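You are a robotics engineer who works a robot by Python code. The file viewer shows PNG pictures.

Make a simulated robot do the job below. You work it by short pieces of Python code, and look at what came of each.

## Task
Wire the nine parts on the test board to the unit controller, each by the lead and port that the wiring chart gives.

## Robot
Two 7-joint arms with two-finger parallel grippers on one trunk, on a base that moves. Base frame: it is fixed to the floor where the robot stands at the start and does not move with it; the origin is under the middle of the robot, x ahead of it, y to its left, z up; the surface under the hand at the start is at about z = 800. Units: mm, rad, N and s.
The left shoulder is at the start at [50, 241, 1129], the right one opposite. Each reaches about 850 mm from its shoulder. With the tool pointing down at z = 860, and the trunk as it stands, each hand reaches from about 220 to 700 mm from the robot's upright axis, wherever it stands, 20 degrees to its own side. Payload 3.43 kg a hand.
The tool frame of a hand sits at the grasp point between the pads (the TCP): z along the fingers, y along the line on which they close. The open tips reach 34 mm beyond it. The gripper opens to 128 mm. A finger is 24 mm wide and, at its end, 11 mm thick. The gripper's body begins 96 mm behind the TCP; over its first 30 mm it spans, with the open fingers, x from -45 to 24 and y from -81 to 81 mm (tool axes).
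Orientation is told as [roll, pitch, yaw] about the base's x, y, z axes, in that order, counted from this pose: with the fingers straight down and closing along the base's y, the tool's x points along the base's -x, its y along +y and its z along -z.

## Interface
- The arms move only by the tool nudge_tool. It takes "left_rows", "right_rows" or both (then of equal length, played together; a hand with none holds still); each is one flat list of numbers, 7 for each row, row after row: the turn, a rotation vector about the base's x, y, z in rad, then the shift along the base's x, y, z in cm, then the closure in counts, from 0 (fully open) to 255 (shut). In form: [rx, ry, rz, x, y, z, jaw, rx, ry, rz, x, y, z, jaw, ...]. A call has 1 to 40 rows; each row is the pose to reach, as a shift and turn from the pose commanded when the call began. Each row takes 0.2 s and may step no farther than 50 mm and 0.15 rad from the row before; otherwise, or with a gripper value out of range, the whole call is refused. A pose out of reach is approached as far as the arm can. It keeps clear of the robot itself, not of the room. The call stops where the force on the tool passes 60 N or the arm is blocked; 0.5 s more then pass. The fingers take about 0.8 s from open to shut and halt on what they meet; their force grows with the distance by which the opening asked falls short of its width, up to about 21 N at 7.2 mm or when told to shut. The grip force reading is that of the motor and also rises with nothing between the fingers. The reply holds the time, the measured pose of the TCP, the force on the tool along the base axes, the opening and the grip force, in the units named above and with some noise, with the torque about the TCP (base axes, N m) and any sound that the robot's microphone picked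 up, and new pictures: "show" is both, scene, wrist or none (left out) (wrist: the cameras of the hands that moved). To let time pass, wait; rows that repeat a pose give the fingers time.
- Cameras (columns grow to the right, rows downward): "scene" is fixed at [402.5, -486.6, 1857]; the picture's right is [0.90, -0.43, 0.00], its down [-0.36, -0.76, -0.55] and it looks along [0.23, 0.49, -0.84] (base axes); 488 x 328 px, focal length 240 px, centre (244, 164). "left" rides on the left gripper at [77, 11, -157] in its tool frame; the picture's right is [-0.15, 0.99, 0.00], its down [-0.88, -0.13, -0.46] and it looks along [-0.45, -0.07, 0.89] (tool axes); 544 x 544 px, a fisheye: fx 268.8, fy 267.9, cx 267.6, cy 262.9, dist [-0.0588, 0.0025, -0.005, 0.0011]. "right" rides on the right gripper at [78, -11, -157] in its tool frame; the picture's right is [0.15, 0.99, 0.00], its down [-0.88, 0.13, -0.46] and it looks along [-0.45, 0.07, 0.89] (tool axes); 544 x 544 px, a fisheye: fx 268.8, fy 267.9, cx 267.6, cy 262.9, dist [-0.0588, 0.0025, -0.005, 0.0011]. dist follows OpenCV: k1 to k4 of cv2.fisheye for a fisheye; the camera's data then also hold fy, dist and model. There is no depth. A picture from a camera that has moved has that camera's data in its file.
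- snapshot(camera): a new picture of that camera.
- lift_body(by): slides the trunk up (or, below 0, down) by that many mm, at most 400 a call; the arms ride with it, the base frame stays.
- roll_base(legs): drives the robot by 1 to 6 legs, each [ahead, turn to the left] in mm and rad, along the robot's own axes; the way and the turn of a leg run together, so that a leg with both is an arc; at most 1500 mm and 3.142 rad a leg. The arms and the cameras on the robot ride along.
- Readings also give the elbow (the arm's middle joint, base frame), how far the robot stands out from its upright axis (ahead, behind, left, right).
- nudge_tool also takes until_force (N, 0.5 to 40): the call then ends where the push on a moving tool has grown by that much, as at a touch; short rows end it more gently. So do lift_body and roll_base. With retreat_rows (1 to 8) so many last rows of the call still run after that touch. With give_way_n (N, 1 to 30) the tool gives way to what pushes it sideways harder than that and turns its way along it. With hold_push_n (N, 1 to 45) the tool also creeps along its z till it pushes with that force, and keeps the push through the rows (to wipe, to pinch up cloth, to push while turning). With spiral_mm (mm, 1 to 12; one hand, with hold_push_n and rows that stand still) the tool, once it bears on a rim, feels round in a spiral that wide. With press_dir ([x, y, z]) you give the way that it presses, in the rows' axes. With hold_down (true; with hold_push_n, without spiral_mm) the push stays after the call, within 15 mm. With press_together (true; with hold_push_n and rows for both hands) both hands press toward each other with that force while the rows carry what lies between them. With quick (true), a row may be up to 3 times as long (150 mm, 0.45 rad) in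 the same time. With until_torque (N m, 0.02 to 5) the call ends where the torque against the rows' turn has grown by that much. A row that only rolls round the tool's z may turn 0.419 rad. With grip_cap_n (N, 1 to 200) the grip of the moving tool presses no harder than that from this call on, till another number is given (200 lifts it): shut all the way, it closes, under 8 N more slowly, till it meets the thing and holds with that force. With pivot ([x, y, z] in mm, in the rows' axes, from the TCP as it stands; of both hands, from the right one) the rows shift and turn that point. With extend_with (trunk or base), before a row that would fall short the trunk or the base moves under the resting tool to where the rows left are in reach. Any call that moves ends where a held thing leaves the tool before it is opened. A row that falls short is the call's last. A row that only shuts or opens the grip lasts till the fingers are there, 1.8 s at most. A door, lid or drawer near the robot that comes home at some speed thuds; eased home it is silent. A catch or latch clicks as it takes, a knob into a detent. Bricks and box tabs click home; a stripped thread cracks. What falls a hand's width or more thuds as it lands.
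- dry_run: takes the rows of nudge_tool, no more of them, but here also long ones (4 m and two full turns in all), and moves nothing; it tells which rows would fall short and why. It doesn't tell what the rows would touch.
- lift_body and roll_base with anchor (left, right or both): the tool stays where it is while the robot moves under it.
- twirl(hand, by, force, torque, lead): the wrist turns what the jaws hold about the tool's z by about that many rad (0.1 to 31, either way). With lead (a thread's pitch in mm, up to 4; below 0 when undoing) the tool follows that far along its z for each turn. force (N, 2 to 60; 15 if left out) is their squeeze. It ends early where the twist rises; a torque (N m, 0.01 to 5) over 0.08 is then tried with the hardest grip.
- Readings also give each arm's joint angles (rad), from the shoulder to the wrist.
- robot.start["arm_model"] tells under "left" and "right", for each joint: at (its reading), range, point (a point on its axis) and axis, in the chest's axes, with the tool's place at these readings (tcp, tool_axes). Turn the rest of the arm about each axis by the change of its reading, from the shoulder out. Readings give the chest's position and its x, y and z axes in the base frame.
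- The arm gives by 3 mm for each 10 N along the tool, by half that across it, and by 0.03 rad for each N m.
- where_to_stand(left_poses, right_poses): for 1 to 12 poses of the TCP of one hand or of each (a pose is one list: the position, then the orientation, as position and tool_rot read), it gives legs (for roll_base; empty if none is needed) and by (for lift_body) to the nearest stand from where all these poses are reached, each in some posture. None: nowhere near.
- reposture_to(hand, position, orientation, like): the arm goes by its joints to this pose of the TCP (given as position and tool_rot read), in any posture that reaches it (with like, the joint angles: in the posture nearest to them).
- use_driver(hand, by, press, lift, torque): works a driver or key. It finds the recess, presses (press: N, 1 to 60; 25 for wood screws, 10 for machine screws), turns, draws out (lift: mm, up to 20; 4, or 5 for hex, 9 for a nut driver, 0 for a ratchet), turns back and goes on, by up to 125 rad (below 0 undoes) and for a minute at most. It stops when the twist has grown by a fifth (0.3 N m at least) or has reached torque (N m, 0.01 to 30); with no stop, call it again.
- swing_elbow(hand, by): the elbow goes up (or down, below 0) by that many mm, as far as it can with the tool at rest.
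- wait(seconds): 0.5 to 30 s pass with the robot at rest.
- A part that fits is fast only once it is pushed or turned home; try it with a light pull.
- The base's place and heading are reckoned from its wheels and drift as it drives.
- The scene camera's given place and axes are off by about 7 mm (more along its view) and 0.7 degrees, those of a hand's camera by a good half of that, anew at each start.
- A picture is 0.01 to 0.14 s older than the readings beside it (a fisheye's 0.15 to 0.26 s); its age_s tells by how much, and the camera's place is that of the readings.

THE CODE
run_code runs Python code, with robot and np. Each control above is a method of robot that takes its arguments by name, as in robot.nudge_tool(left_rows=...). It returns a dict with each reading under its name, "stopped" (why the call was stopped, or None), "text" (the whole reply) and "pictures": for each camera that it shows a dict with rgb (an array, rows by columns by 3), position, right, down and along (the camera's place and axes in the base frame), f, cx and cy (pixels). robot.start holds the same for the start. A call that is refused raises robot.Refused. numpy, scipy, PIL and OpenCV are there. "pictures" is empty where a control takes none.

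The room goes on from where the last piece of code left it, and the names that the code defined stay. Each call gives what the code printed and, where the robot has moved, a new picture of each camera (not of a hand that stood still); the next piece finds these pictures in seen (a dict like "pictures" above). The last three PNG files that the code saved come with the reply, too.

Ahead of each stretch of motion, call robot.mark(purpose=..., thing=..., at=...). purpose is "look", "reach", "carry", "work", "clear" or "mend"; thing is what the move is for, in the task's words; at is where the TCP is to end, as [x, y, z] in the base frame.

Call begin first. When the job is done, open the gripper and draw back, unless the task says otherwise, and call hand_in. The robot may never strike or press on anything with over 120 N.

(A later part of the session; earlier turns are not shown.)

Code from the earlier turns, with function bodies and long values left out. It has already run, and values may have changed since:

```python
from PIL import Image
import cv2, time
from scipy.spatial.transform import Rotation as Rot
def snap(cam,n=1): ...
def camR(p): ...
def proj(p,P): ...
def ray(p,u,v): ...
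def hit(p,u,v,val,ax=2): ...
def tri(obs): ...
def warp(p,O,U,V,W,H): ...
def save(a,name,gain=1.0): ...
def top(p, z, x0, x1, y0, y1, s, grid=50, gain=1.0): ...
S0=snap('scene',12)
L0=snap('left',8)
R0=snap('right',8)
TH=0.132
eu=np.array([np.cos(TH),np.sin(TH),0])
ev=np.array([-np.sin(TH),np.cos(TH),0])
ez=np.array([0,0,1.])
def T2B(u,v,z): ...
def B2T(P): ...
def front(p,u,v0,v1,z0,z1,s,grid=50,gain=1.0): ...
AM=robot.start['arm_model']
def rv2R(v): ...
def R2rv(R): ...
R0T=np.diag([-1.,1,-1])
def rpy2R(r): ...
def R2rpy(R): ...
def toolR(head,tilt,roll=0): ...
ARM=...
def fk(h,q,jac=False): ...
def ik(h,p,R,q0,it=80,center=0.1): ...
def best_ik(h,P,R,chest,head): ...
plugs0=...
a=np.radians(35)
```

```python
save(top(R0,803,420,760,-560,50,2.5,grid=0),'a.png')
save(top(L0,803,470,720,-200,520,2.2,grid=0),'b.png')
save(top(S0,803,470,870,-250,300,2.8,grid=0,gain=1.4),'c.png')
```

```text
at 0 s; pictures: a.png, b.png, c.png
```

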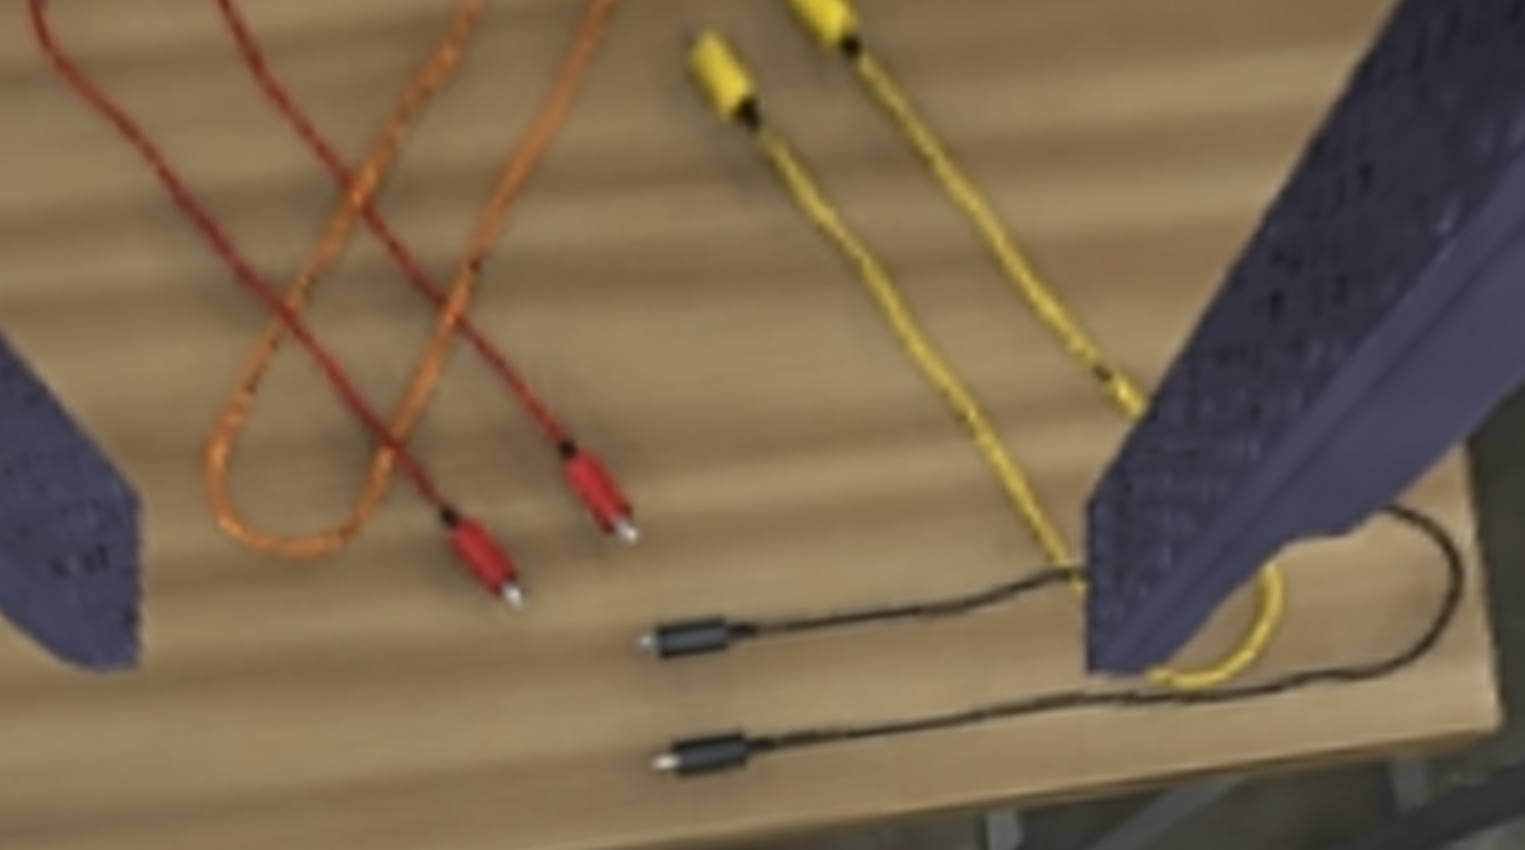

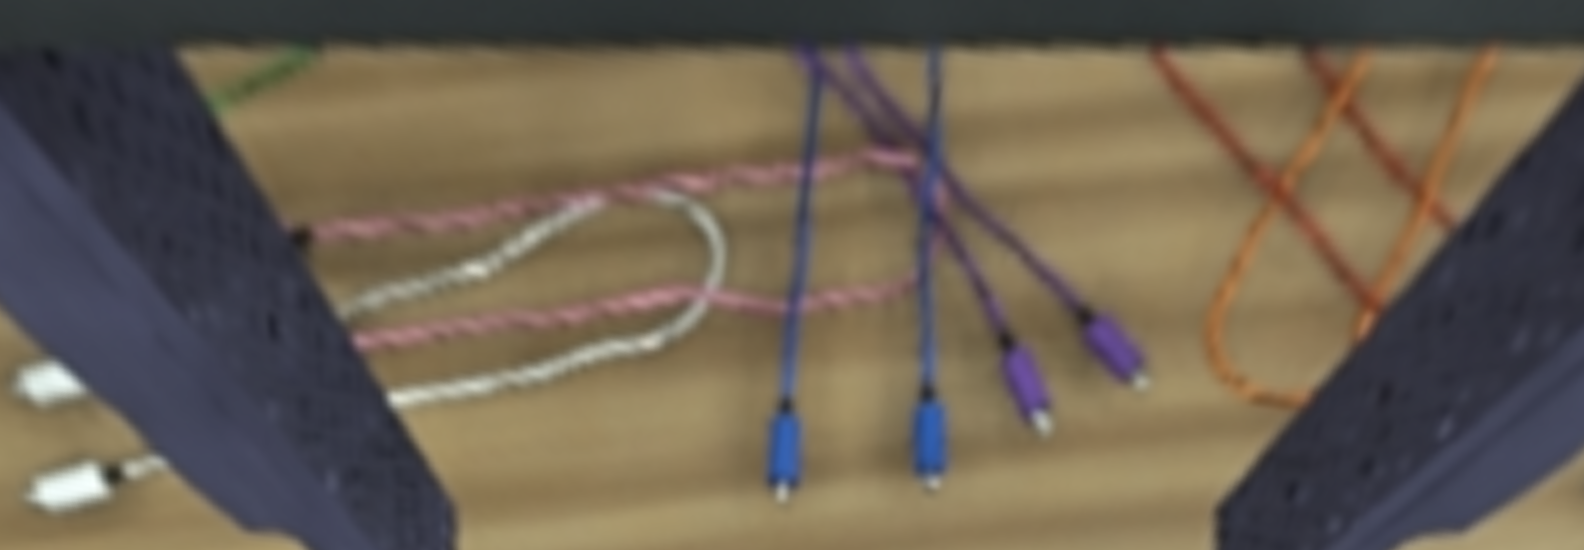

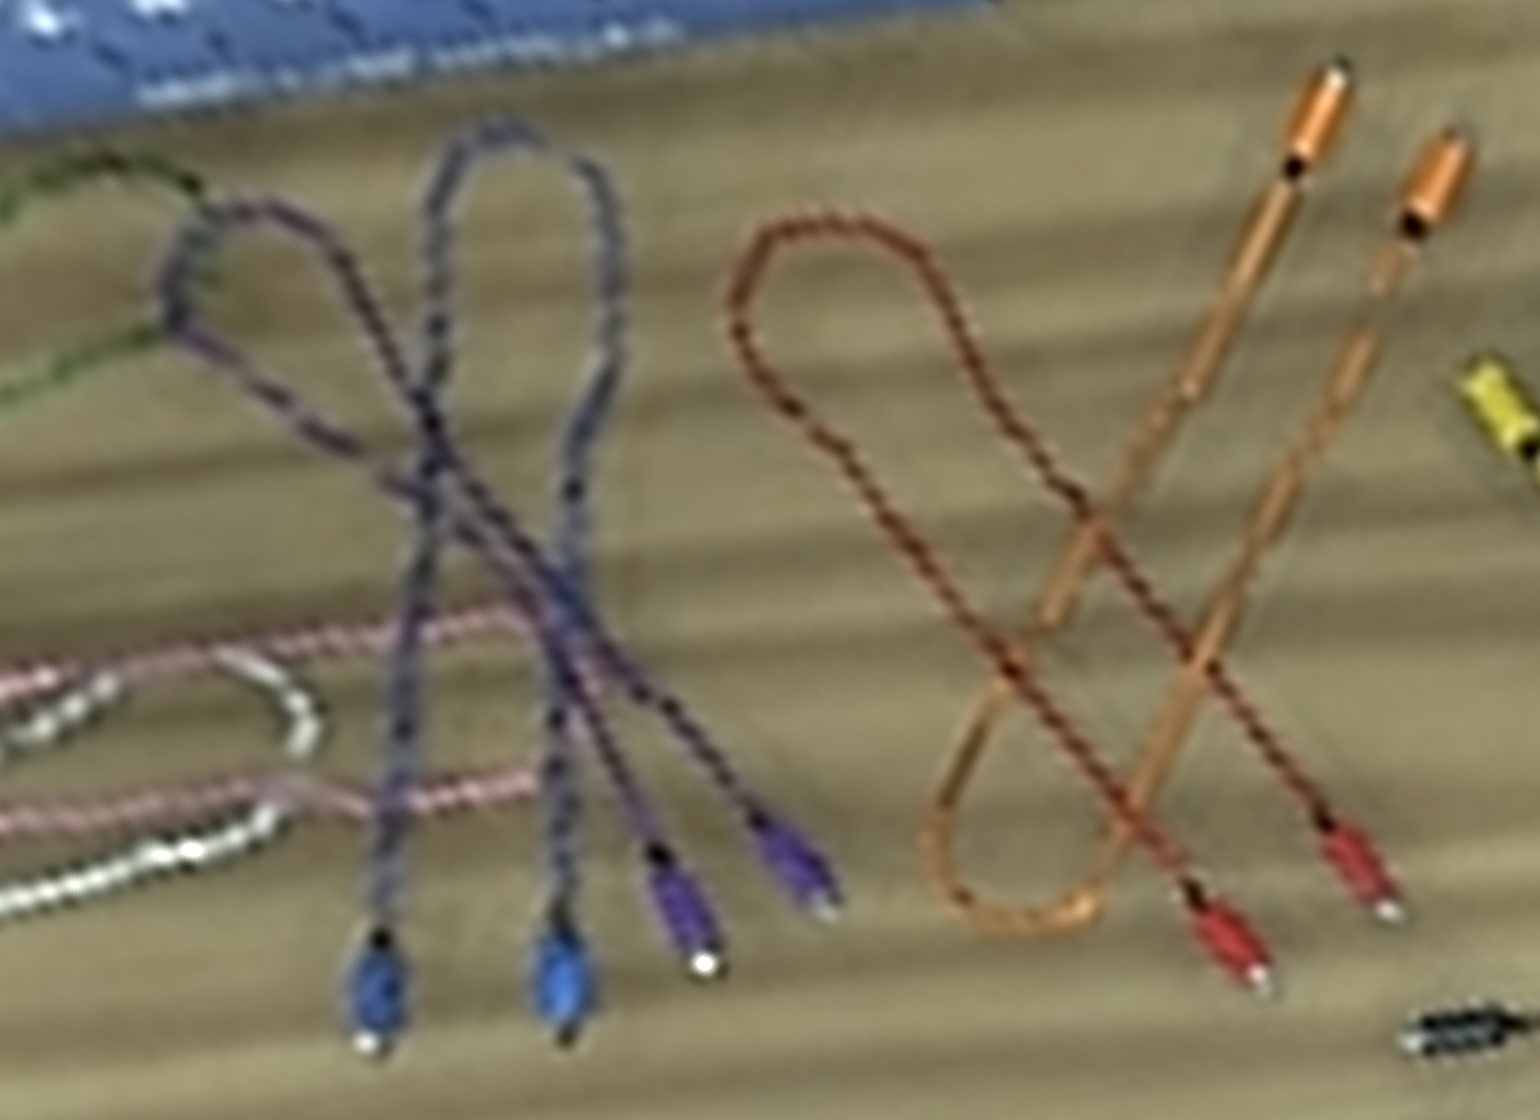

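```python
def rect(p,target,up,fpx,W,H):
    d=np.asarray(target,float)-p['position']; d/=np.linalg.norm(d)
    r=np.cross(d,up); r/=np.linalg.norm(r); dn=np.cross(d,r)
    O=p['position']+(d*fpx-r*W/2-dn*H/2)
    a=warp(p,O,r,dn,W,H)
    return dict(rgb=a,position=p['position'],right=r,down=dn,along=d,f=fpx,cx=W/2,cy=H/2)
def mark(p,pts,col=(255,0,0),sz=5):
    a=np.clip(p['rgb'],0,255).astype(np.uint8).copy()
    for uv in proj(p,np.array(pts,float).reshape(-1,3)):
        if np.all(np.abs(uv)<5000): cv2.drawMarker(a,(int(round(uv[0])),int(round(uv[1]))),col,cv2.MARKER_CROSS,sz,1)
    q=dict(p); q['rgb']=a; return q
for nm,p in [('a',R0),('b',L0),('c',S0)]:
    q=rect(p,[150,0,700],[0,0,1],600 if nm!='c' else 1400,900,900)
    q=mark(q,[[x,y,790] for x in [100] for y in range(-200,201,25)],(255,0,0))
    q=mark(q,[[x,y,790] for x in [150] for y in range(-200,201,25)],(0,255,0))
    q=mark(q,[[x,y,790] for x in [200] for y in range(-200,201,25)],(255,255,0))
    q=mark(q,[[x,y,0] for x in [100,200,300] for y in range(-300,301,100)],(255,0,255))
    save(q['rgb'],nm+'.png',1.3)
```

```text
at 0 s; pictures: a.png, b.png, c.png
```

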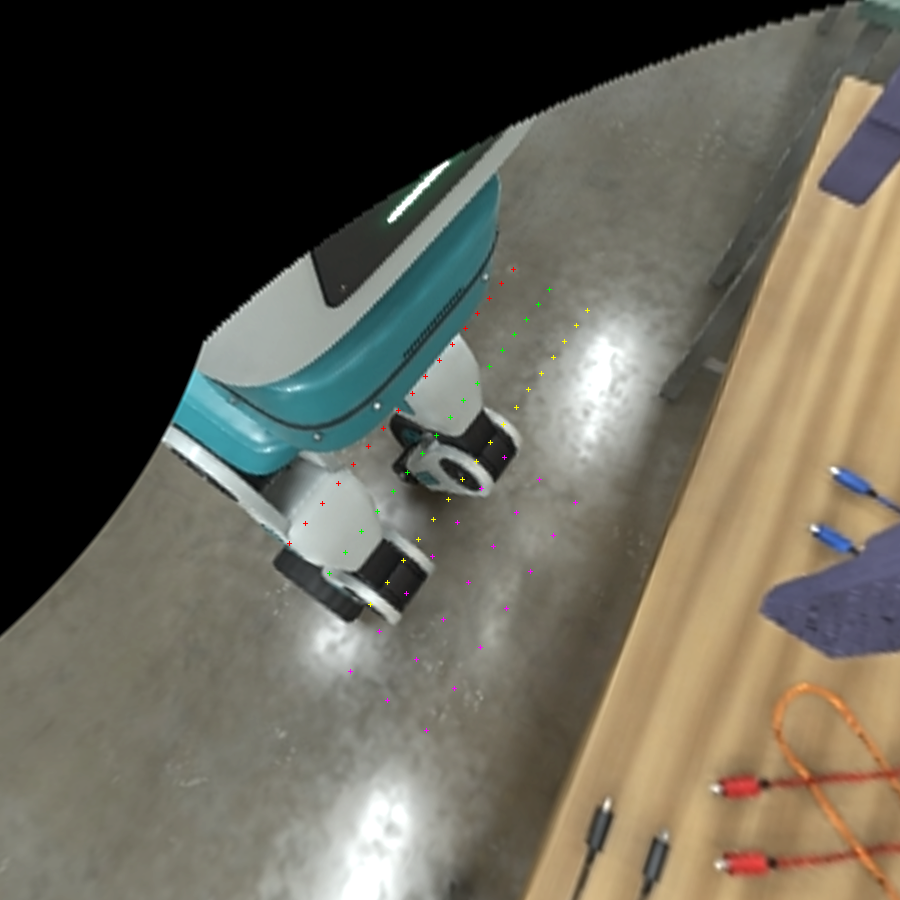

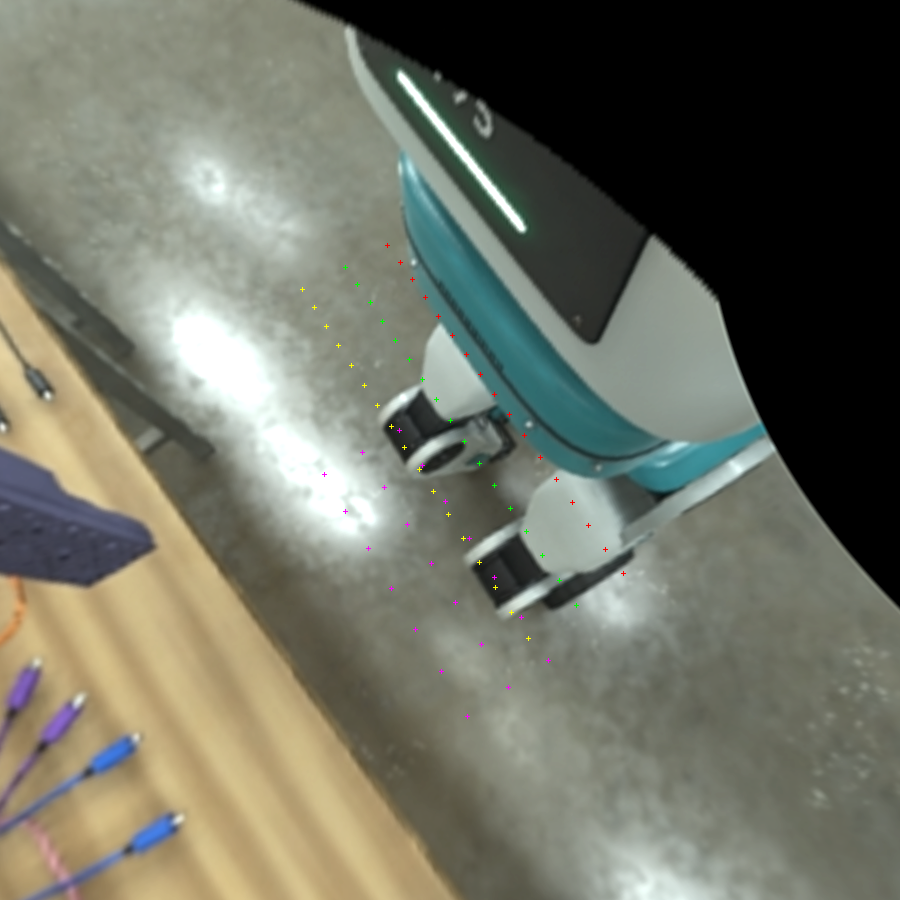

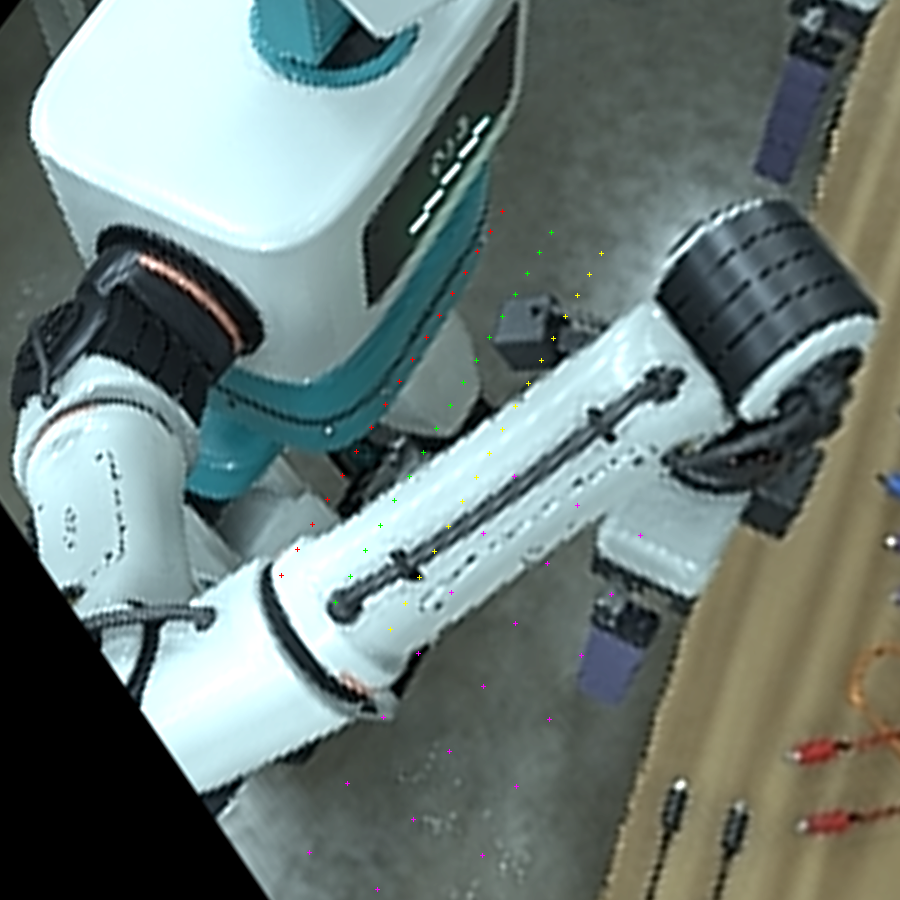

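```python
def best_ik2(h,P,R,chest,head):
    Rc=rv2R([0,0,head]); p=Rc.T@(P-chest); Rl=Rc.T@R; out=[]
    for q0 in [[1.3,0.2,-1.0,1.0,2.0,-1.0,0],[1.6,0.0,-1.5,.8,2.0,-1.0,0],[1.0,0.0,-0.5,.8,1.0,-1.0,1],[1.6,0.3,-2,.8,2.5,-1.0,-1],[1.0,0.0,-0.5,.8,-1.0,1.0,0]]:
        out.append(ik(h,p,Rl,np.array(q0),70))
    out.sort(key=lambda o:(o[1]>2,-o[2] if o[1]<=2 else o[1])); return out[0]
for bv in [-10,20,40]:
  for ad in [30,40,50]:
    a=np.radians(ad); chest=T2B(205,bv,1130); s=f'v{bv} a{ad}'
    for h,v in [('left',-94),('right',170),('right',124)]:
        R=toolR(TH,a); P=T2B(843,v,845)-30*R[:,2]
        q,e,m,el=best_ik2(h,P,R,chest,TH); s+=f' | {h} {v} e{e:.0f} m{m:.2f} q2 {q[1]:.2f} q4 {q[3]:.2f}'
    print(s)
a=np.radians(35); R=toolR(TH,a)
def pose6(P,R): return [float(x) for x in list(P)+list(R2rpy(R))]
print(robot.where_to_stand(right_poses=[pose6(T2B(843,170,845)-30*R[:,2],R)])['text'])
print(robot.where_to_stand(left_poses=[pose6(T2B(843,-94,845)-30*R[:,2],R)])['text'])
print(robot.where_to_stand(left_poses=[pose6(T2B(843,-94,845)-30*R[:,2],R)],right_poses=[pose6(T2B(843,124,845)-30*R[:,2],R)])['text'])
```

```text
v-10 a30 | left -94 e0 m0.25 q2 -0.16 q4 0.94 | right 170 e82 m0.00 q2 -0.40 q4 0.50 | right 124 e0 m0.03 q2 -0.37 q4 0.63
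v-10 a40 | left -94 e0 m0.31 q2 -0.09 q4 1.14 | right 170 e68 m0.00 q2 -0.40 q4 0.59 | right 124 e0 m0.12 q2 -0.28 q4 0.90
v-10 a50 | left -94 e0 m0.34 q2 -0.06 q4 1.26 | right 170 e25 m0.00 q2 -0.40 q4 0.76 | right 124 e0 m0.16 q2 -0.24 q4 1.04
v20 a30 | left -94 e0 m0.12 q2 -0.28 q4 0.78 | right 170 e45 m0.00 q2 -0.40 q4 0.50 | right 124 e0 m0.17 q2 -0.23 q4 0.84
v20 a40 | left -94 e0 m0.20 q2 -0.20 q4 1.01 | right 170 e0 m0.05 q2 -0.35 q4 0.80 | right 124 e0 m0.24 q2 -0.16 q4 1.05
v20 a50 | left -94 e0 m0.23 q2 -0.17 q4 1.14 | right 170 e0 m0.10 q2 -0.30 q4 0.96 | right 124 e0 m0.27 q2 -0.13 q4 1.18
v40 a30 | left -94 e0 m0.03 q2 -0.38 q4 0.63 | right 170 e0 m0.05 q2 -0.35 q4 0.67 | right 124 e0 m0.25 q2 -0.15 q4 0.94
v40 a40 | left -94 e0 m0.12 q2 -0.28 q4 0.90 | right 170 e0 m0.14 q2 -0.26 q4 0.92 | right 124 e0 m0.31 q2 -0.09 q4 1.14
v40 a50 | left -94 e0 m0.16 q2 -0.24 q4 1.04 | right 170 e0 m0.18 q2 -0.23 q4 1.06 | right 124 e0 m0.34 q2 -0.06 q4 1.26
legs: [[0.0, 0.983], [270.4, 0.0], [0.0, -0.721]]
by: 0.0
legs: [[0.0, -0.321], [237.2, 0.0], [0.0, 0.321]]
by: 0.0
legs: [[0.0, 0.321], [237.2, 0.0], [0.0, -0.321]]
by: 0.0
at 0 s; pictures: scene
```

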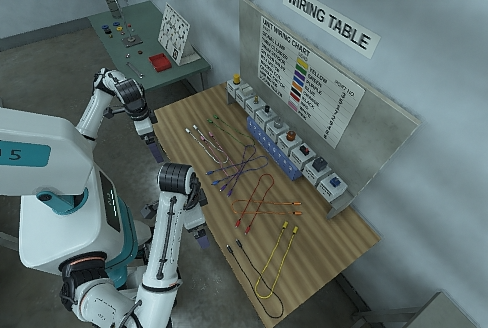

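```python
robot.mark(purpose='reach',thing='the leads on the table',at=[512,266,1159])
r=robot.roll_base(legs=[[103.7,0.536],[103.7,-0.404]])
print(r['text'])
```

```text
time_s: 3.4
left_position: [503.5, 268.7, 1159.3]
left_tool_rot: [-0.002, 0.0, 0.145]
left_force: [0.4, -0.7, 0.3]
left_torque: [0.02, 0.0, -0.02]
left_grip_width: 128.1
left_gripper_force: 0.1
left_joint angles: [2.135, 0.686, -1.339, 1.848, 2.199, -1.97, 1.347]
left_elbow: [390.4, 519.9, 1265.9]
right_position: [606.3, -92.3, 1204.0]
right_tool_rot: [0.004, 0.0, 0.141]
right_force: [0.3, -0.2, 0.2]
right_torque: [0.01, 0.02, 0.01]
right_grip_width: 127.9
right_gripper_force: 0.1
right_joint angles: [2.34, 0.71, -1.604, 1.576, 2.197, -2.011, 1.002]
right_elbow: [480.2, -331.0, 1300.8]
trunk travel left (down, up): [-300.0, 101.0]
robot x, y, heading: [193.2, 63.1, 0.14]
stands out: [433.0, 280.0, 487.0, 492.0]
chest position: [193.5, 62.1, 1128.4]
chest axes: [[0.9897, 0.1429, -0.0003], [-0.1429, 0.9897, 0.0002], [0.0003, -0.0002, 1.0]]
at 3 s; pictures: scene, right, left
```

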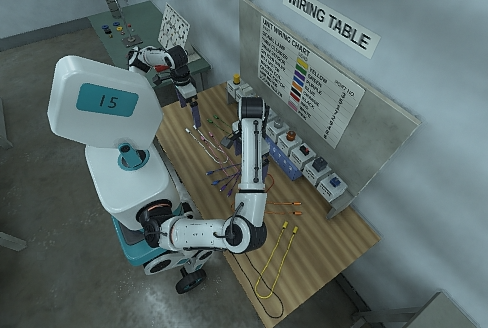

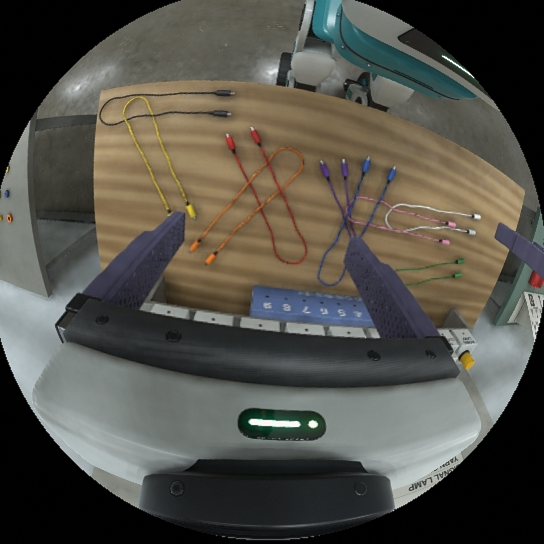

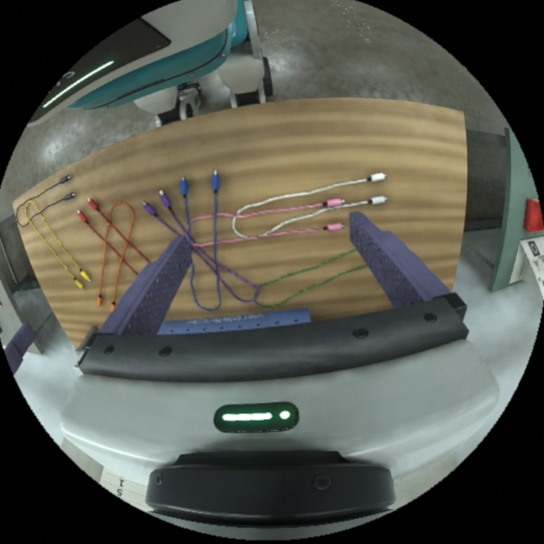

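```python
L1=snap('left',8); R1=snap('right',8)
save(top(L1,806,400,900,-350,620,1.6),'a.png')
save(top(R1,806,400,900,-350,620,1.6),'b.png')
save(np.vstack([front(R1,857,-480,520,760,1000,1.6),front(L1,857,-480,520,760,1000,1.6)]),'c.png')
print(r.keys())
for i in range(3):
    q=robot.snapshot(camera='left'); print(q.keys(), q['pictures']['left']['position'],q['pictures']['left']['along'])
print(q['text'])
```

```text
dict_keys(['stopped', 'text', 'time_s', 'left_position', 'left_tool_rot', 'left_force', 'left_torque', 'left_grip_width', 'left_gripper_force', 'left_joint angles', 'left_elbow', 'right_position', 'right_tool_rot', 'right_force', 'right_torque', 'right_grip_width', 'right_gripper_force', 'right_joint angles', 'right_elbow', 'trunk travel left (down, up)', 'robot x, y, heading', 'stands out', 'chest position', 'chest axes', 'pictures'])
dict_keys(['stopped', 'text', 'taken', 'pictures']) [ 423.4  271.5 1316.3] [ 0.4557 -0.0016 -0.8902]
dict_keys(['stopped', 'text', 'taken', 'pictures']) [ 423.4  271.5 1316.3] [ 0.4557 -0.0016 -0.8902]
dict_keys(['stopped', 'text', 'taken', 'pictures']) [ 423.4  271.5 1316.3] [ 0.4557 -0.0016 -0.8902]
taken
at 3 s; pictures: a.png, b.png, c.png
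```

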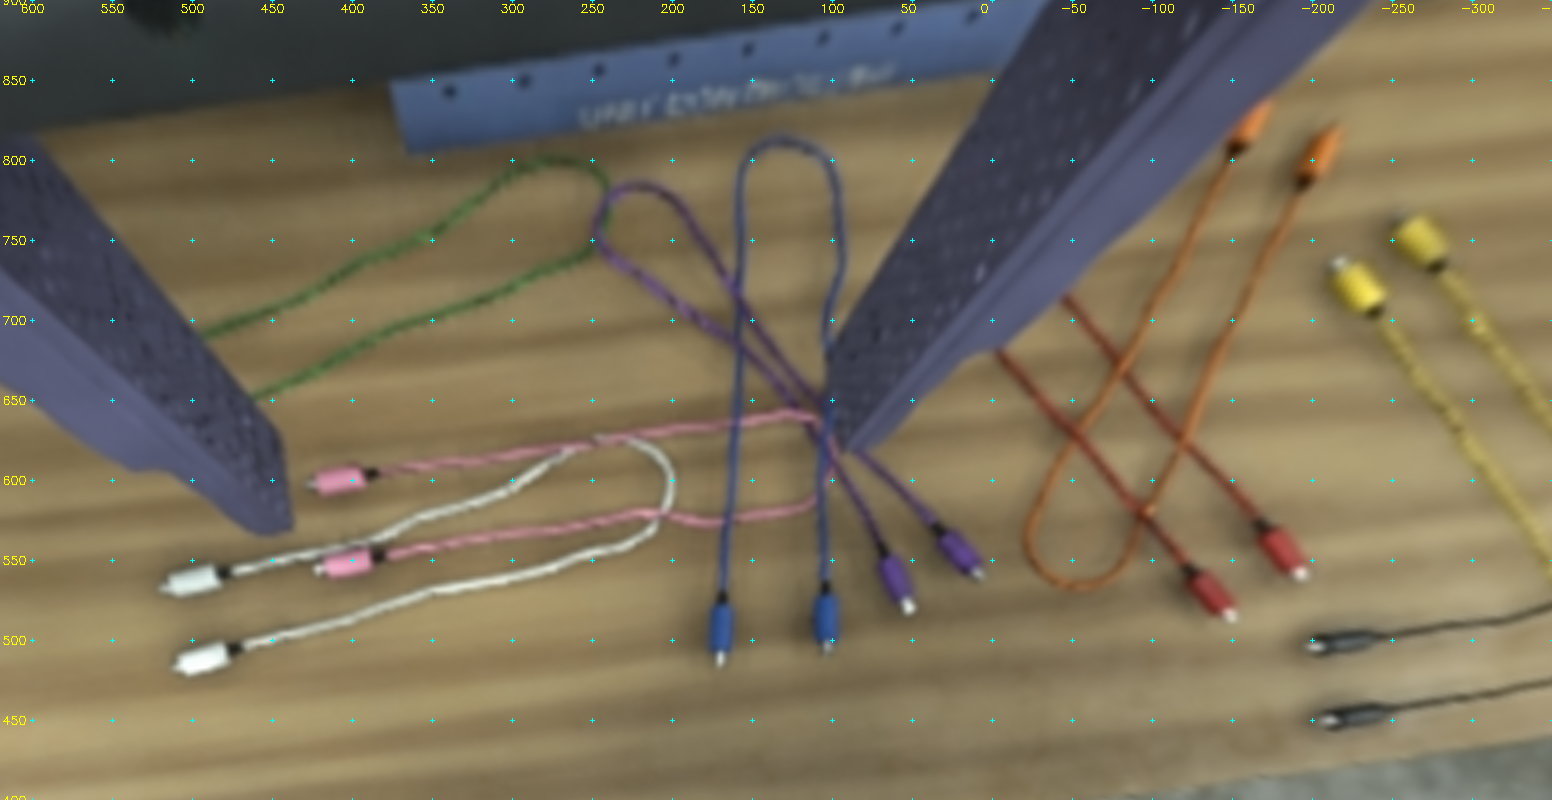

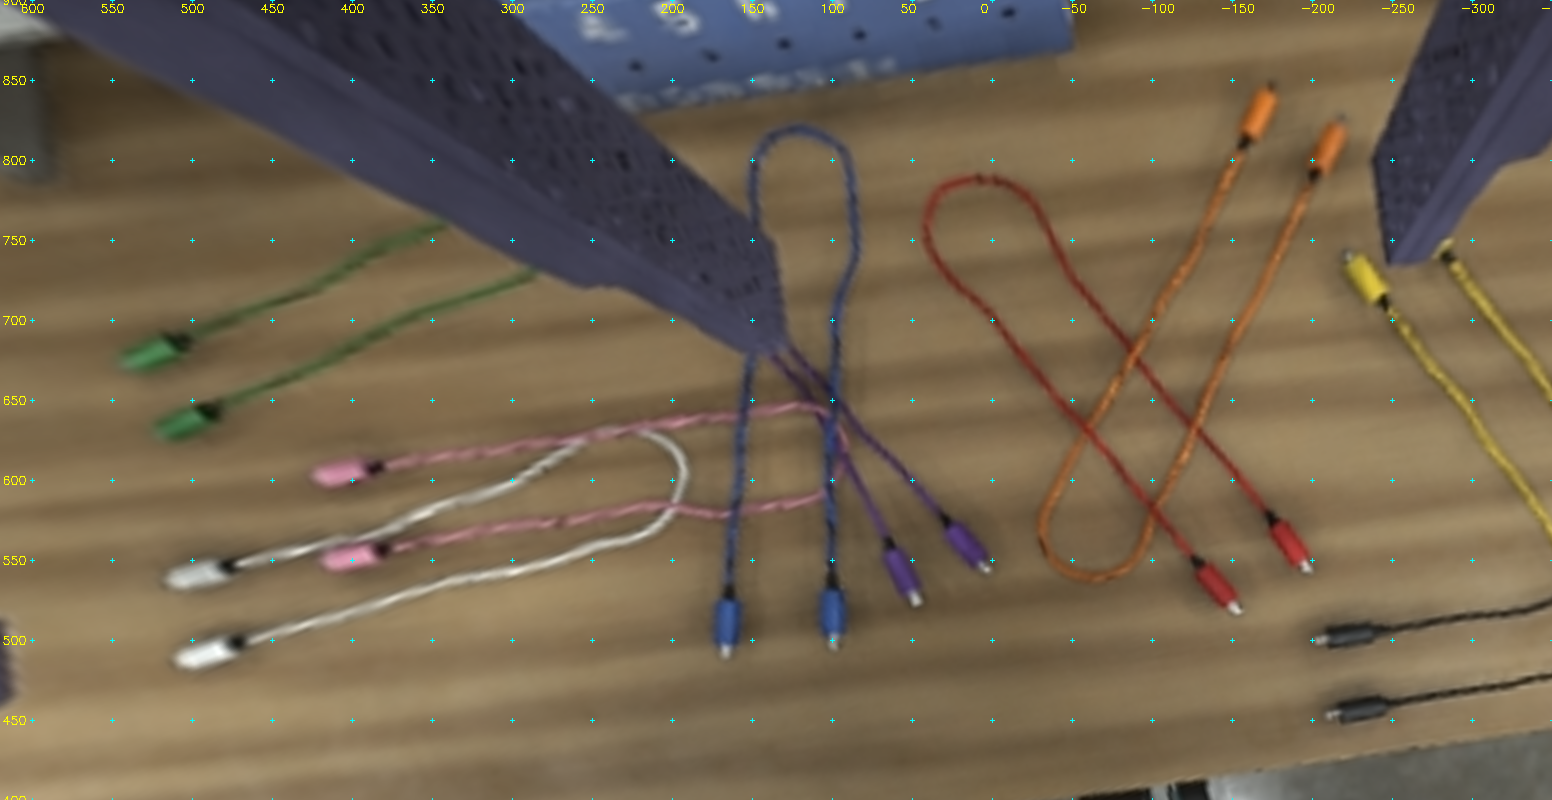

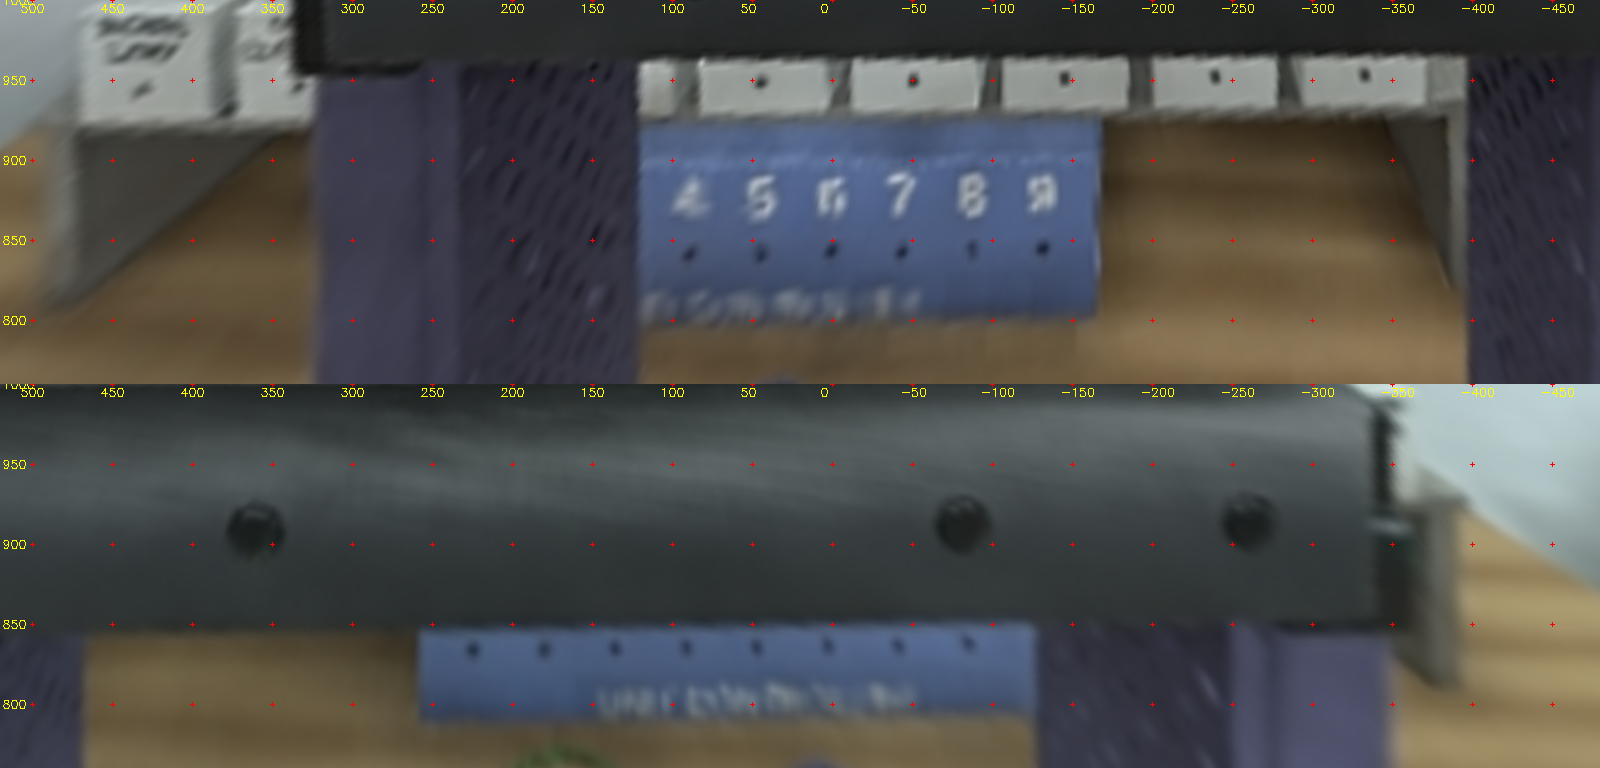

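```python
from scipy.interpolate import PchipInterpolator
LAST=r
CMD={}
def meas(h,r=None):
    r=r or LAST; return np.array(r[h+'_position'],float), rpy2R(r[h+'_tool_rot'])
def hp(R,near=0.):
    # heading, tilt, roll of a tool frame
    y=R[:,1]; hd=np.arctan2(-y[0],y[1]); hd+=2*np.pi*np.round((near-hd)/(2*np.pi))
    roll=np.arcsin(y[2]); M=(rv2R([0,0,hd])@rv2R([roll,0,0])).T@R
    return hd,np.arctan2(M[0,2],-M[2,2]),roll
def sync(h,jaw=None):
    p,R=meas(h); old=CMD.get(h); hd,t,ro=hp(R,old[3] if old is not None else 0)
    CMD[h]=np.r_[p,hd,t,ro,(old[6] if old is not None else 0) if jaw is None else jaw]
sync('left');sync('right')
def J(w): return float(np.clip(255*(1-w/128),0,255))
def W(p,hd,tilt,w=None,roll=0.,jaw=None): return np.r_[p,hd,tilt,roll,J(w) if jaw is None else jaw]
def path(h,wps,vmax=42,wmax=0.13,n=None,ease=True,start=None):
    P=np.array([CMD[h] if start is None else start]+list(wps),float)
    def dist(A):
        d=np.diff(A,axis=0); return np.maximum(np.linalg.norm(d[:,:3],axis=1)/vmax,np.linalg.norm(d[:,3:6],axis=1)/wmax)
    s=np.r_[0,np.cumsum(np.maximum(dist(P),0.3))]
    f=PchipInterpolator(s,P); ss=np.linspace(0,s[-1],600); D=f(ss); c=np.r_[0,np.cumsum(dist(D)+1e-6)]
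    tot=c[-1]
    if n is None: n=max(1,int(np.ceil(tot+(2 if ease else 0))))
    w=np.ones(n)
    if ease and n>=5: w[0]=w[-1]=0.3; w[1]=w[-2]=0.7
    elif ease and n>=3: w[0]=w[-1]=0.4
    t=np.cumsum(w)/w.sum()*tot
    return f(np.interp(t,c,ss))
def rows(h,PP):
    c=CMD[h]; Rc=toolR(c[3],c[4],c[5]); out=[]; prev=np.zeros(3)
    for p in PP:
        v=R2rv(toolR(p[3],p[4],p[5])@Rc.T); a=np.linalg.norm(v)
        if a>1e-6:
            alt=v*(a-2*np.pi)/a
            if np.linalg.norm(alt-prev)<np.linalg.norm(v-prev): v=alt
        prev=v; out+= [float(x) for x in np.r_[v,(p[:3]-c[:3])/10,np.clip(p[6],0,255)]]
    return out
LOG=[]
def brief(r,hs=('left','right')):
    s=f"t={r['time_s']} stopped={r['stopped']}"
    for h in hs:
        p,R=meas(h,r); hd,t,ro=hp(R,CMD[h][3])
        s+=f"\n {h} p={p} T={np.round(B2T(p),1)} err={np.round(p-CMD[h][:3],1)} hd={np.degrees(hd):.1f} tilt={np.degrees(t):.1f} roll={np.degrees(ro):.1f} F={r[h+'_force']} M={r[h+'_torque']} w={r[h+'_grip_width']} g={r[h+'_gripper_force']}\n   q={r[h+'_joint angles']} elbow={r[h+'_elbow']}"
    known=('time_s','left_','right_','trunk travel','robot x','stands out','chest ')
    ex=[l for l in r['text'].split('\n') if not l.startswith(known) or 'mean' in l]
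    s+=f"\n chest={r['chest position']} "+' | '.join(ex)
    print(s)
def play(PPs,quiet=False,**kw):
    global LAST
    r=robot.nudge_tool(**{h+'_rows':rows(h,PP) for h,PP in PPs.items()},**kw); LAST=r
    for h,PP in PPs.items():
        CMD[h]=np.array(PP[-1],float)
    if not quiet or r['stopped']: brief(r,list(PPs))
    if r['stopped'] or 'hold_push_n' in kw:
        for h in PPs: sync(h)
    LOG.append({k:v for k,v in r.items() if k!='pictures'})
    return r
def go(h,wps,vmax=42,wmax=0.13,n=None,ease=True,hold=0,**kw):
    PP=path(h,wps,vmax,wmax,n,ease)
    if hold: PP=np.vstack([PP]+[PP[-1:]]*hold)
    return play({h:PP},**kw)
def dry(h,wps,**kw):
    PP=path(h,wps,**kw)
    if len(PP)>40: PP=path(h,wps,n=40,ease=False)
    t=robot.dry_run(**{h+'_rows':rows(h,PP)}); print(len(PP),'rows:',t['text']); return t
D=np.radians
VIEWS=[]
def look(h,n=6,tag=''):
    p=snap(h,n); P,R=meas(h); p['tcp']=P; p['Rt']=R; p['hand']=h; p['w']=LAST[h+'_grip_width']; p['tag']=tag; p['cmd']=CMD[h].copy(); p['q']=np.array(LAST[h+'_joint angles']); p['chest']=np.array(LAST['chest position'])
    VIEWS.append(p); return p
for h,p in [('left',L1),('right',R1)]:
    P,R=meas(h); p['tcp']=P;p['Rt']=R;p['hand']=h;p['w']=128;p['tag']='high';VIEWS.append(p)
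    print(h,R.T@(p['position']-P),'\n',np.round(camR(p)@R,4))
for h,p in [('left',L0),('right',R0)]:
    P,R=meas(h,robot.start); p['tcp']=P;p['Rt']=R;p['hand']=h;p['w']=128
    print(h,R.T@(p['position']-P),'\n',np.round(camR(p)@R,4))
w1=W([700,-130,1180],D(12),D(58),100)
w2=W([700,-255,880],D(35),D(35),40)
w3=W([712,-245,836],D(35),D(35),40)
w4=W(T2B(790,130,872),TH,D(35),40)
w5=W(T2B(820,130,872),TH,D(35),40)
t=dry('right',[w1,w2,w3,w2,w4,w5]); print(t.keys())
```

```text
left [  78.85484426   14.03043168 -157.0283749 ] 
 [[-0.1462  0.9893 -0.0011]
 [-0.8806 -0.1306 -0.4554]
 [-0.4507 -0.0656  0.8903]]
right [  78.05326646  -12.03802423 -154.64938916] 
 [[ 0.1465  0.9892  0.0029]
 [-0.8801  0.1317 -0.4561]
 [-0.4515  0.0642  0.8899]]
left [  78.39328744    9.84287274 -156.66352588] 
 [[-1.477e-01  9.890e-01  6.000e-04]
 [-8.794e-01 -1.311e-01 -4.577e-01]
 [-4.526e-01 -6.810e-02  8.891e-01]]
right [  78.7063056   -12.98195627 -154.69184293] 
 [[ 1.459e-01  9.893e-01 -5.000e-04]
 [-8.805e-01  1.296e-01 -4.559e-01]
 [-4.510e-01  6.700e-02  8.900e-01]]
33 rows: every row is in reach
dict_keys(['stopped', 'text', 'every row is in reach', 'pictures'])
at 3 s; pictures: scene
```

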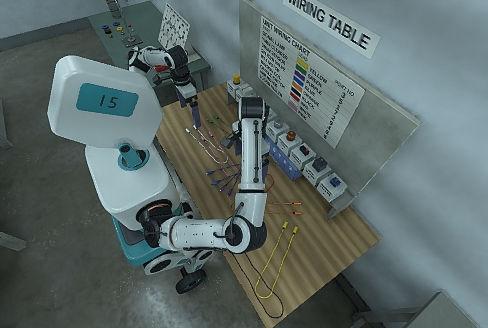

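```python
robot.mark(purpose='look',thing='wiring chart and part labels, on the way to the yellow lead',at=[700,-130,1180])
r=go('right',[w1])
V=look('right',8,'chart')
save(front(V,975,-420,520,1000,1400,1.6,grid=0),'a.png')
save(front(V,857,-420,520,780,1080,1.6),'b.png')
```

```text
t=6.4 stopped=None
 right p=[ 698.6 -131.  1179.8] T=[ 675.3 -221.8 1179.8] err=[-1.4 -1.  -0.2] hd=12.0 tilt=58.1 roll=-0.1 F=[-0.8, 0.4, -0.3] M=[-0.03, 0.0, -0.02] w=99.9 g=0.1
   q=[2.391, 1.236, -1.74, 2.297, 1.311, -1.307, 1.056] elbow=[402.8, -442.7, 1214.8]
 chest=[193.3, 62.6, 1127.8] right joints allow a turn about the tool's z of: [1.92, -4.014]
at 6 s; pictures: scene, right, a.png, b.png
```

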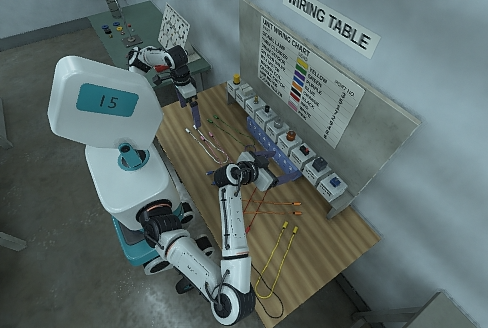

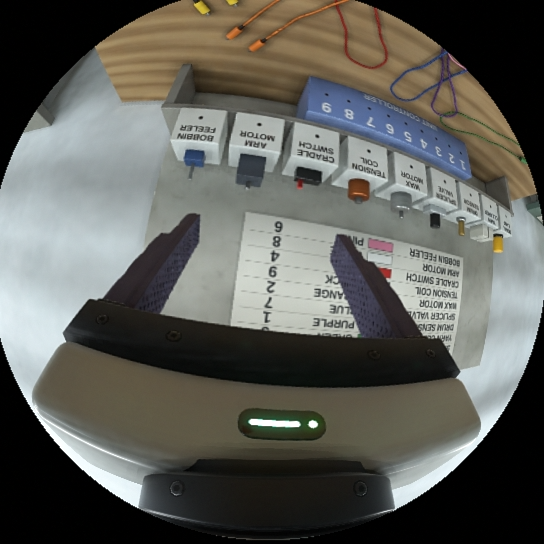

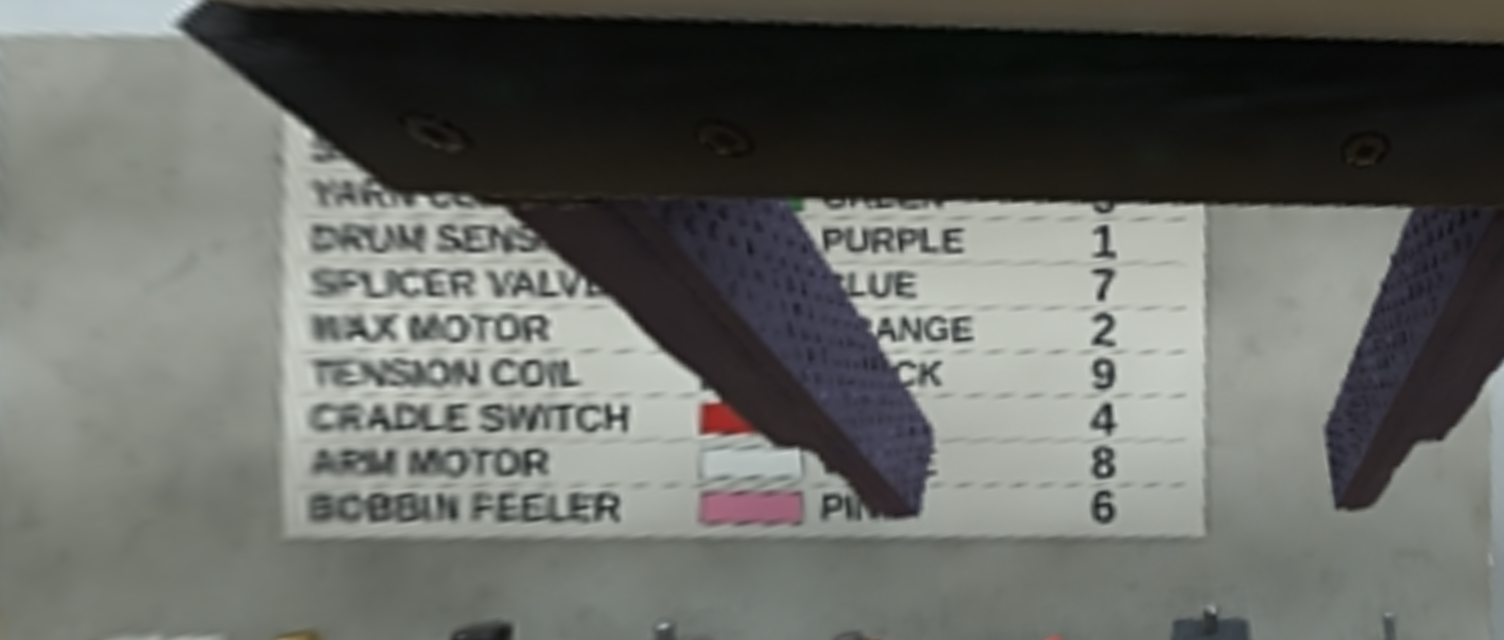

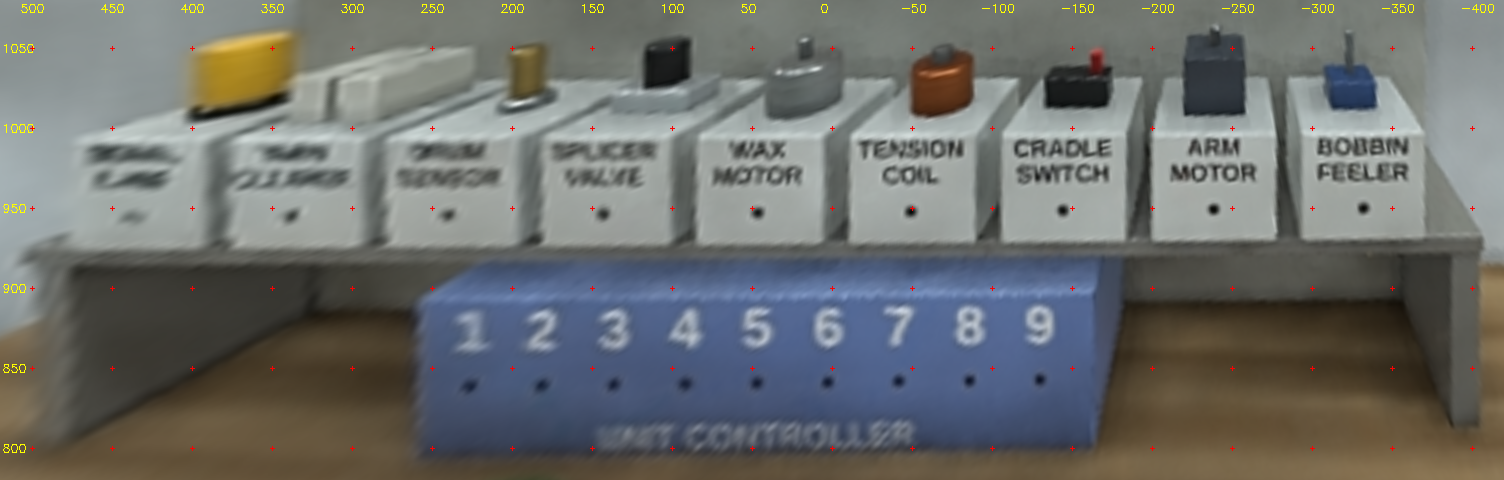

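```python
def avg(h=None,n=4):
    global LAST
    rs=[robot.wait(seconds=0.5) for i in range(n)]
    out=dict(rs[-1])
    for k,v in out.items():
        if k.startswith(('left_','right_','chest','robot x')): out[k]=np.round(np.mean([q[k] for q in rs],0),4)
    LAST=out; return rs
rs=avg(n=5)
for q in rs:
    print(q['right_position'],q['right_tool_rot'],q['right_joint angles'],q['right_force'],q['chest position'],q['robot x, y, heading'])
    p,R,_=fk('right',np.array(q['right_joint angles'])); C=np.array(q['chest axes']).T
    print('   fk',np.round(C@p+q['chest position'],1),np.round(R2rpy(C@R),4))
print(rs[-1]['text'])
print(robot.snapshot(camera='right')['pictures']['right']['position'],V['position'])
print(CMD['right'],R2rpy(toolR(*CMD['right'][3:6])))
```

```text
[698.4, -130.9, 1179.7] [-0.004, -1.014, 0.212] [2.391, 1.236, -1.738, 2.297, 1.311, -1.309, 1.056] [0.2, 0.0, -0.7] [193.3, 62.6, 1127.8] [193.5, 63.2, 0.14]
   fk [ 699.2 -131.4 1179.4] [-0.0047 -1.0141  0.2102]
[698.4, -130.9, 1179.7] [-0.004, -1.014, 0.212] [2.391, 1.236, -1.738, 2.297, 1.311, -1.309, 1.056] [-0.1, 0.3, 0.4] [193.3, 62.6, 1127.8] [193.5, 63.2, 0.14]
   fk [ 699.2 -131.4 1179.4] [-0.0047 -1.0141  0.2102]
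[698.4, -130.9, 1179.7] [-0.004, -1.014, 0.212] [2.391, 1.236, -1.738, 2.297, 1.311, -1.309, 1.056] [-0.4, 0.5, -0.1] [193.3, 62.6, 1127.8] [193.5, 63.2, 0.14]
   fk [ 699.2 -131.4 1179.4] [-0.0047 -1.0141  0.2102]
[698.4, -130.9, 1179.7] [-0.004, -1.014, 0.212] [2.391, 1.236, -1.738, 2.297, 1.311, -1.309, 1.056] [-0.3, -0.4, -0.3] [193.3, 62.6, 1127.8] [193.5, 63.2, 0.14]
   fk [ 699.2 -131.4 1179.4] [-0.0047 -1.0141  0.2102]
[698.4, -130.9, 1179.7] [-0.004, -1.014, 0.212] [2.391, 1.236, -1.738, 2.297, 1.311, -1.309, 1.056] [0.0, 0.2, -0.9] [193.3, 62.6, 1127.8] [193.5, 63.2, 0.14]
   fk [ 699.2 -131.4 1179.4] [-0.0047 -1.0141  0.2102]
time_s: 8.9
left_position: [503.6, 268.8, 1159.4]
left_tool_rot: [-0.002, 0.0, 0.145]
left_force: [-0.4, 0.3, 0.1]
left_mean force: [0.01, -0.15, 0.09]
left_torque: [-0.03, -0.01, 0.01]
left_grip_width: 128.1
left_gripper_force: 0.1
left_joint angles: [2.136, 0.686, -1.339, 1.845, 2.201, -1.972, 1.347]
left_elbow: [393.8, 518.0, 1267.5]
right_position: [698.4, -130.9, 1179.7]
right_tool_rot: [-0.004, -1.014, 0.212]
right_force: [0.0, 0.2, -0.9]
right_mean force: [0.69, -0.14, 0.09]
right_torque: [-0.05, 0.02, -0.03]
right_grip_width: 99.9
right_gripper_force: 0.1
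right_joint angles: [2.391, 1.236, -1.738, 2.297, 1.311, -1.309, 1.056]
right_elbow: [402.8, -442.7, 1214.8]
trunk travel left (down, up): [-300.0, 101.0]
robot x, y, heading: [193.5, 63.2, 0.14]
stands out: [512.0, 280.0, 487.0, 590.0]
chest position: [193.3, 62.6, 1127.8]
chest axes: [[0.9898, 0.1426, 0.0], [-0.1426, 0.9898, 0.0], [0.0, 0.0, 1.0]]
[ 529.9 -179.5 1194.6] [ 530.1 -179.5 1194.6]
[ 7.00000000e+02 -1.30000000e+02  1.18000000e+03  2.09439510e-01
  1.01229097e+00  0.00000000e+00  5.57812500e+01] [ 0.         -1.01229097  0.20943951]
at 9 s; pictures: scene
```

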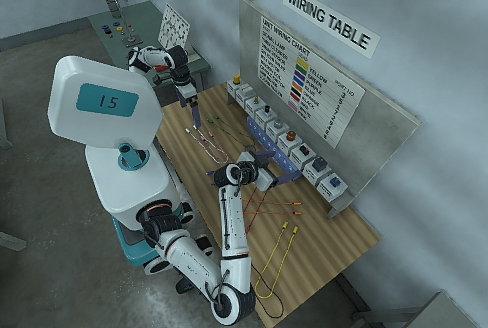

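```python
def hv(hd): return np.array([np.cos(hd),np.sin(hd),0])
def WE(E,hd,tilt,w=None,jaw=None,roll=0.): return W(np.asarray(E,float)-34*toolR(hd,tilt,roll)[:,2],hd,tilt,w,roll,jaw)
def Epos(c): return c[:3]+34*toolR(*c[3:6])[:,2]
hd=D(37)
pre=WE(np.array([727,-233,848])-12*hv(hd),hd,D(35),40)
robot.mark(purpose='reach',thing='yellow lead, first plug',at=[float(x) for x in WE([727,-233,808],hd,D(35),40)[:3]])
r=go('right',[pre])
V=look('right',8,'yellow pre')
save(top(V,806.5,660,800,-320,-170,7,grid=10),'a.png')
save(cv2.resize(V['rgb'][140:340,180:380],None,fx=5,fy=5,interpolation=cv2.INTER_CUBIC),'b.png')
```

```text
t=11.7 stopped=None
 right p=[ 698.3 -252.8  875.9] T=[ 659.  -342.5  875.9] err=[-3.5 -0.8  0. ] hd=37.0 tilt=35.3 roll=-0.2 F=[0.0, -0.1, 0.2] M=[0.01, -0.02, -0.02] w=45.0 g=0.0
   q=[1.813, 1.607, -2.009, 2.019, 1.536, -0.784, -0.11] elbow=[330.2, -475.5, 1121.5]
 chest=[193.3, 62.6, 1127.8] right joints allow a turn about the tool's z of: [3.142, -2.793]
at 12 s; pictures: scene, right, a.png, b.png
```

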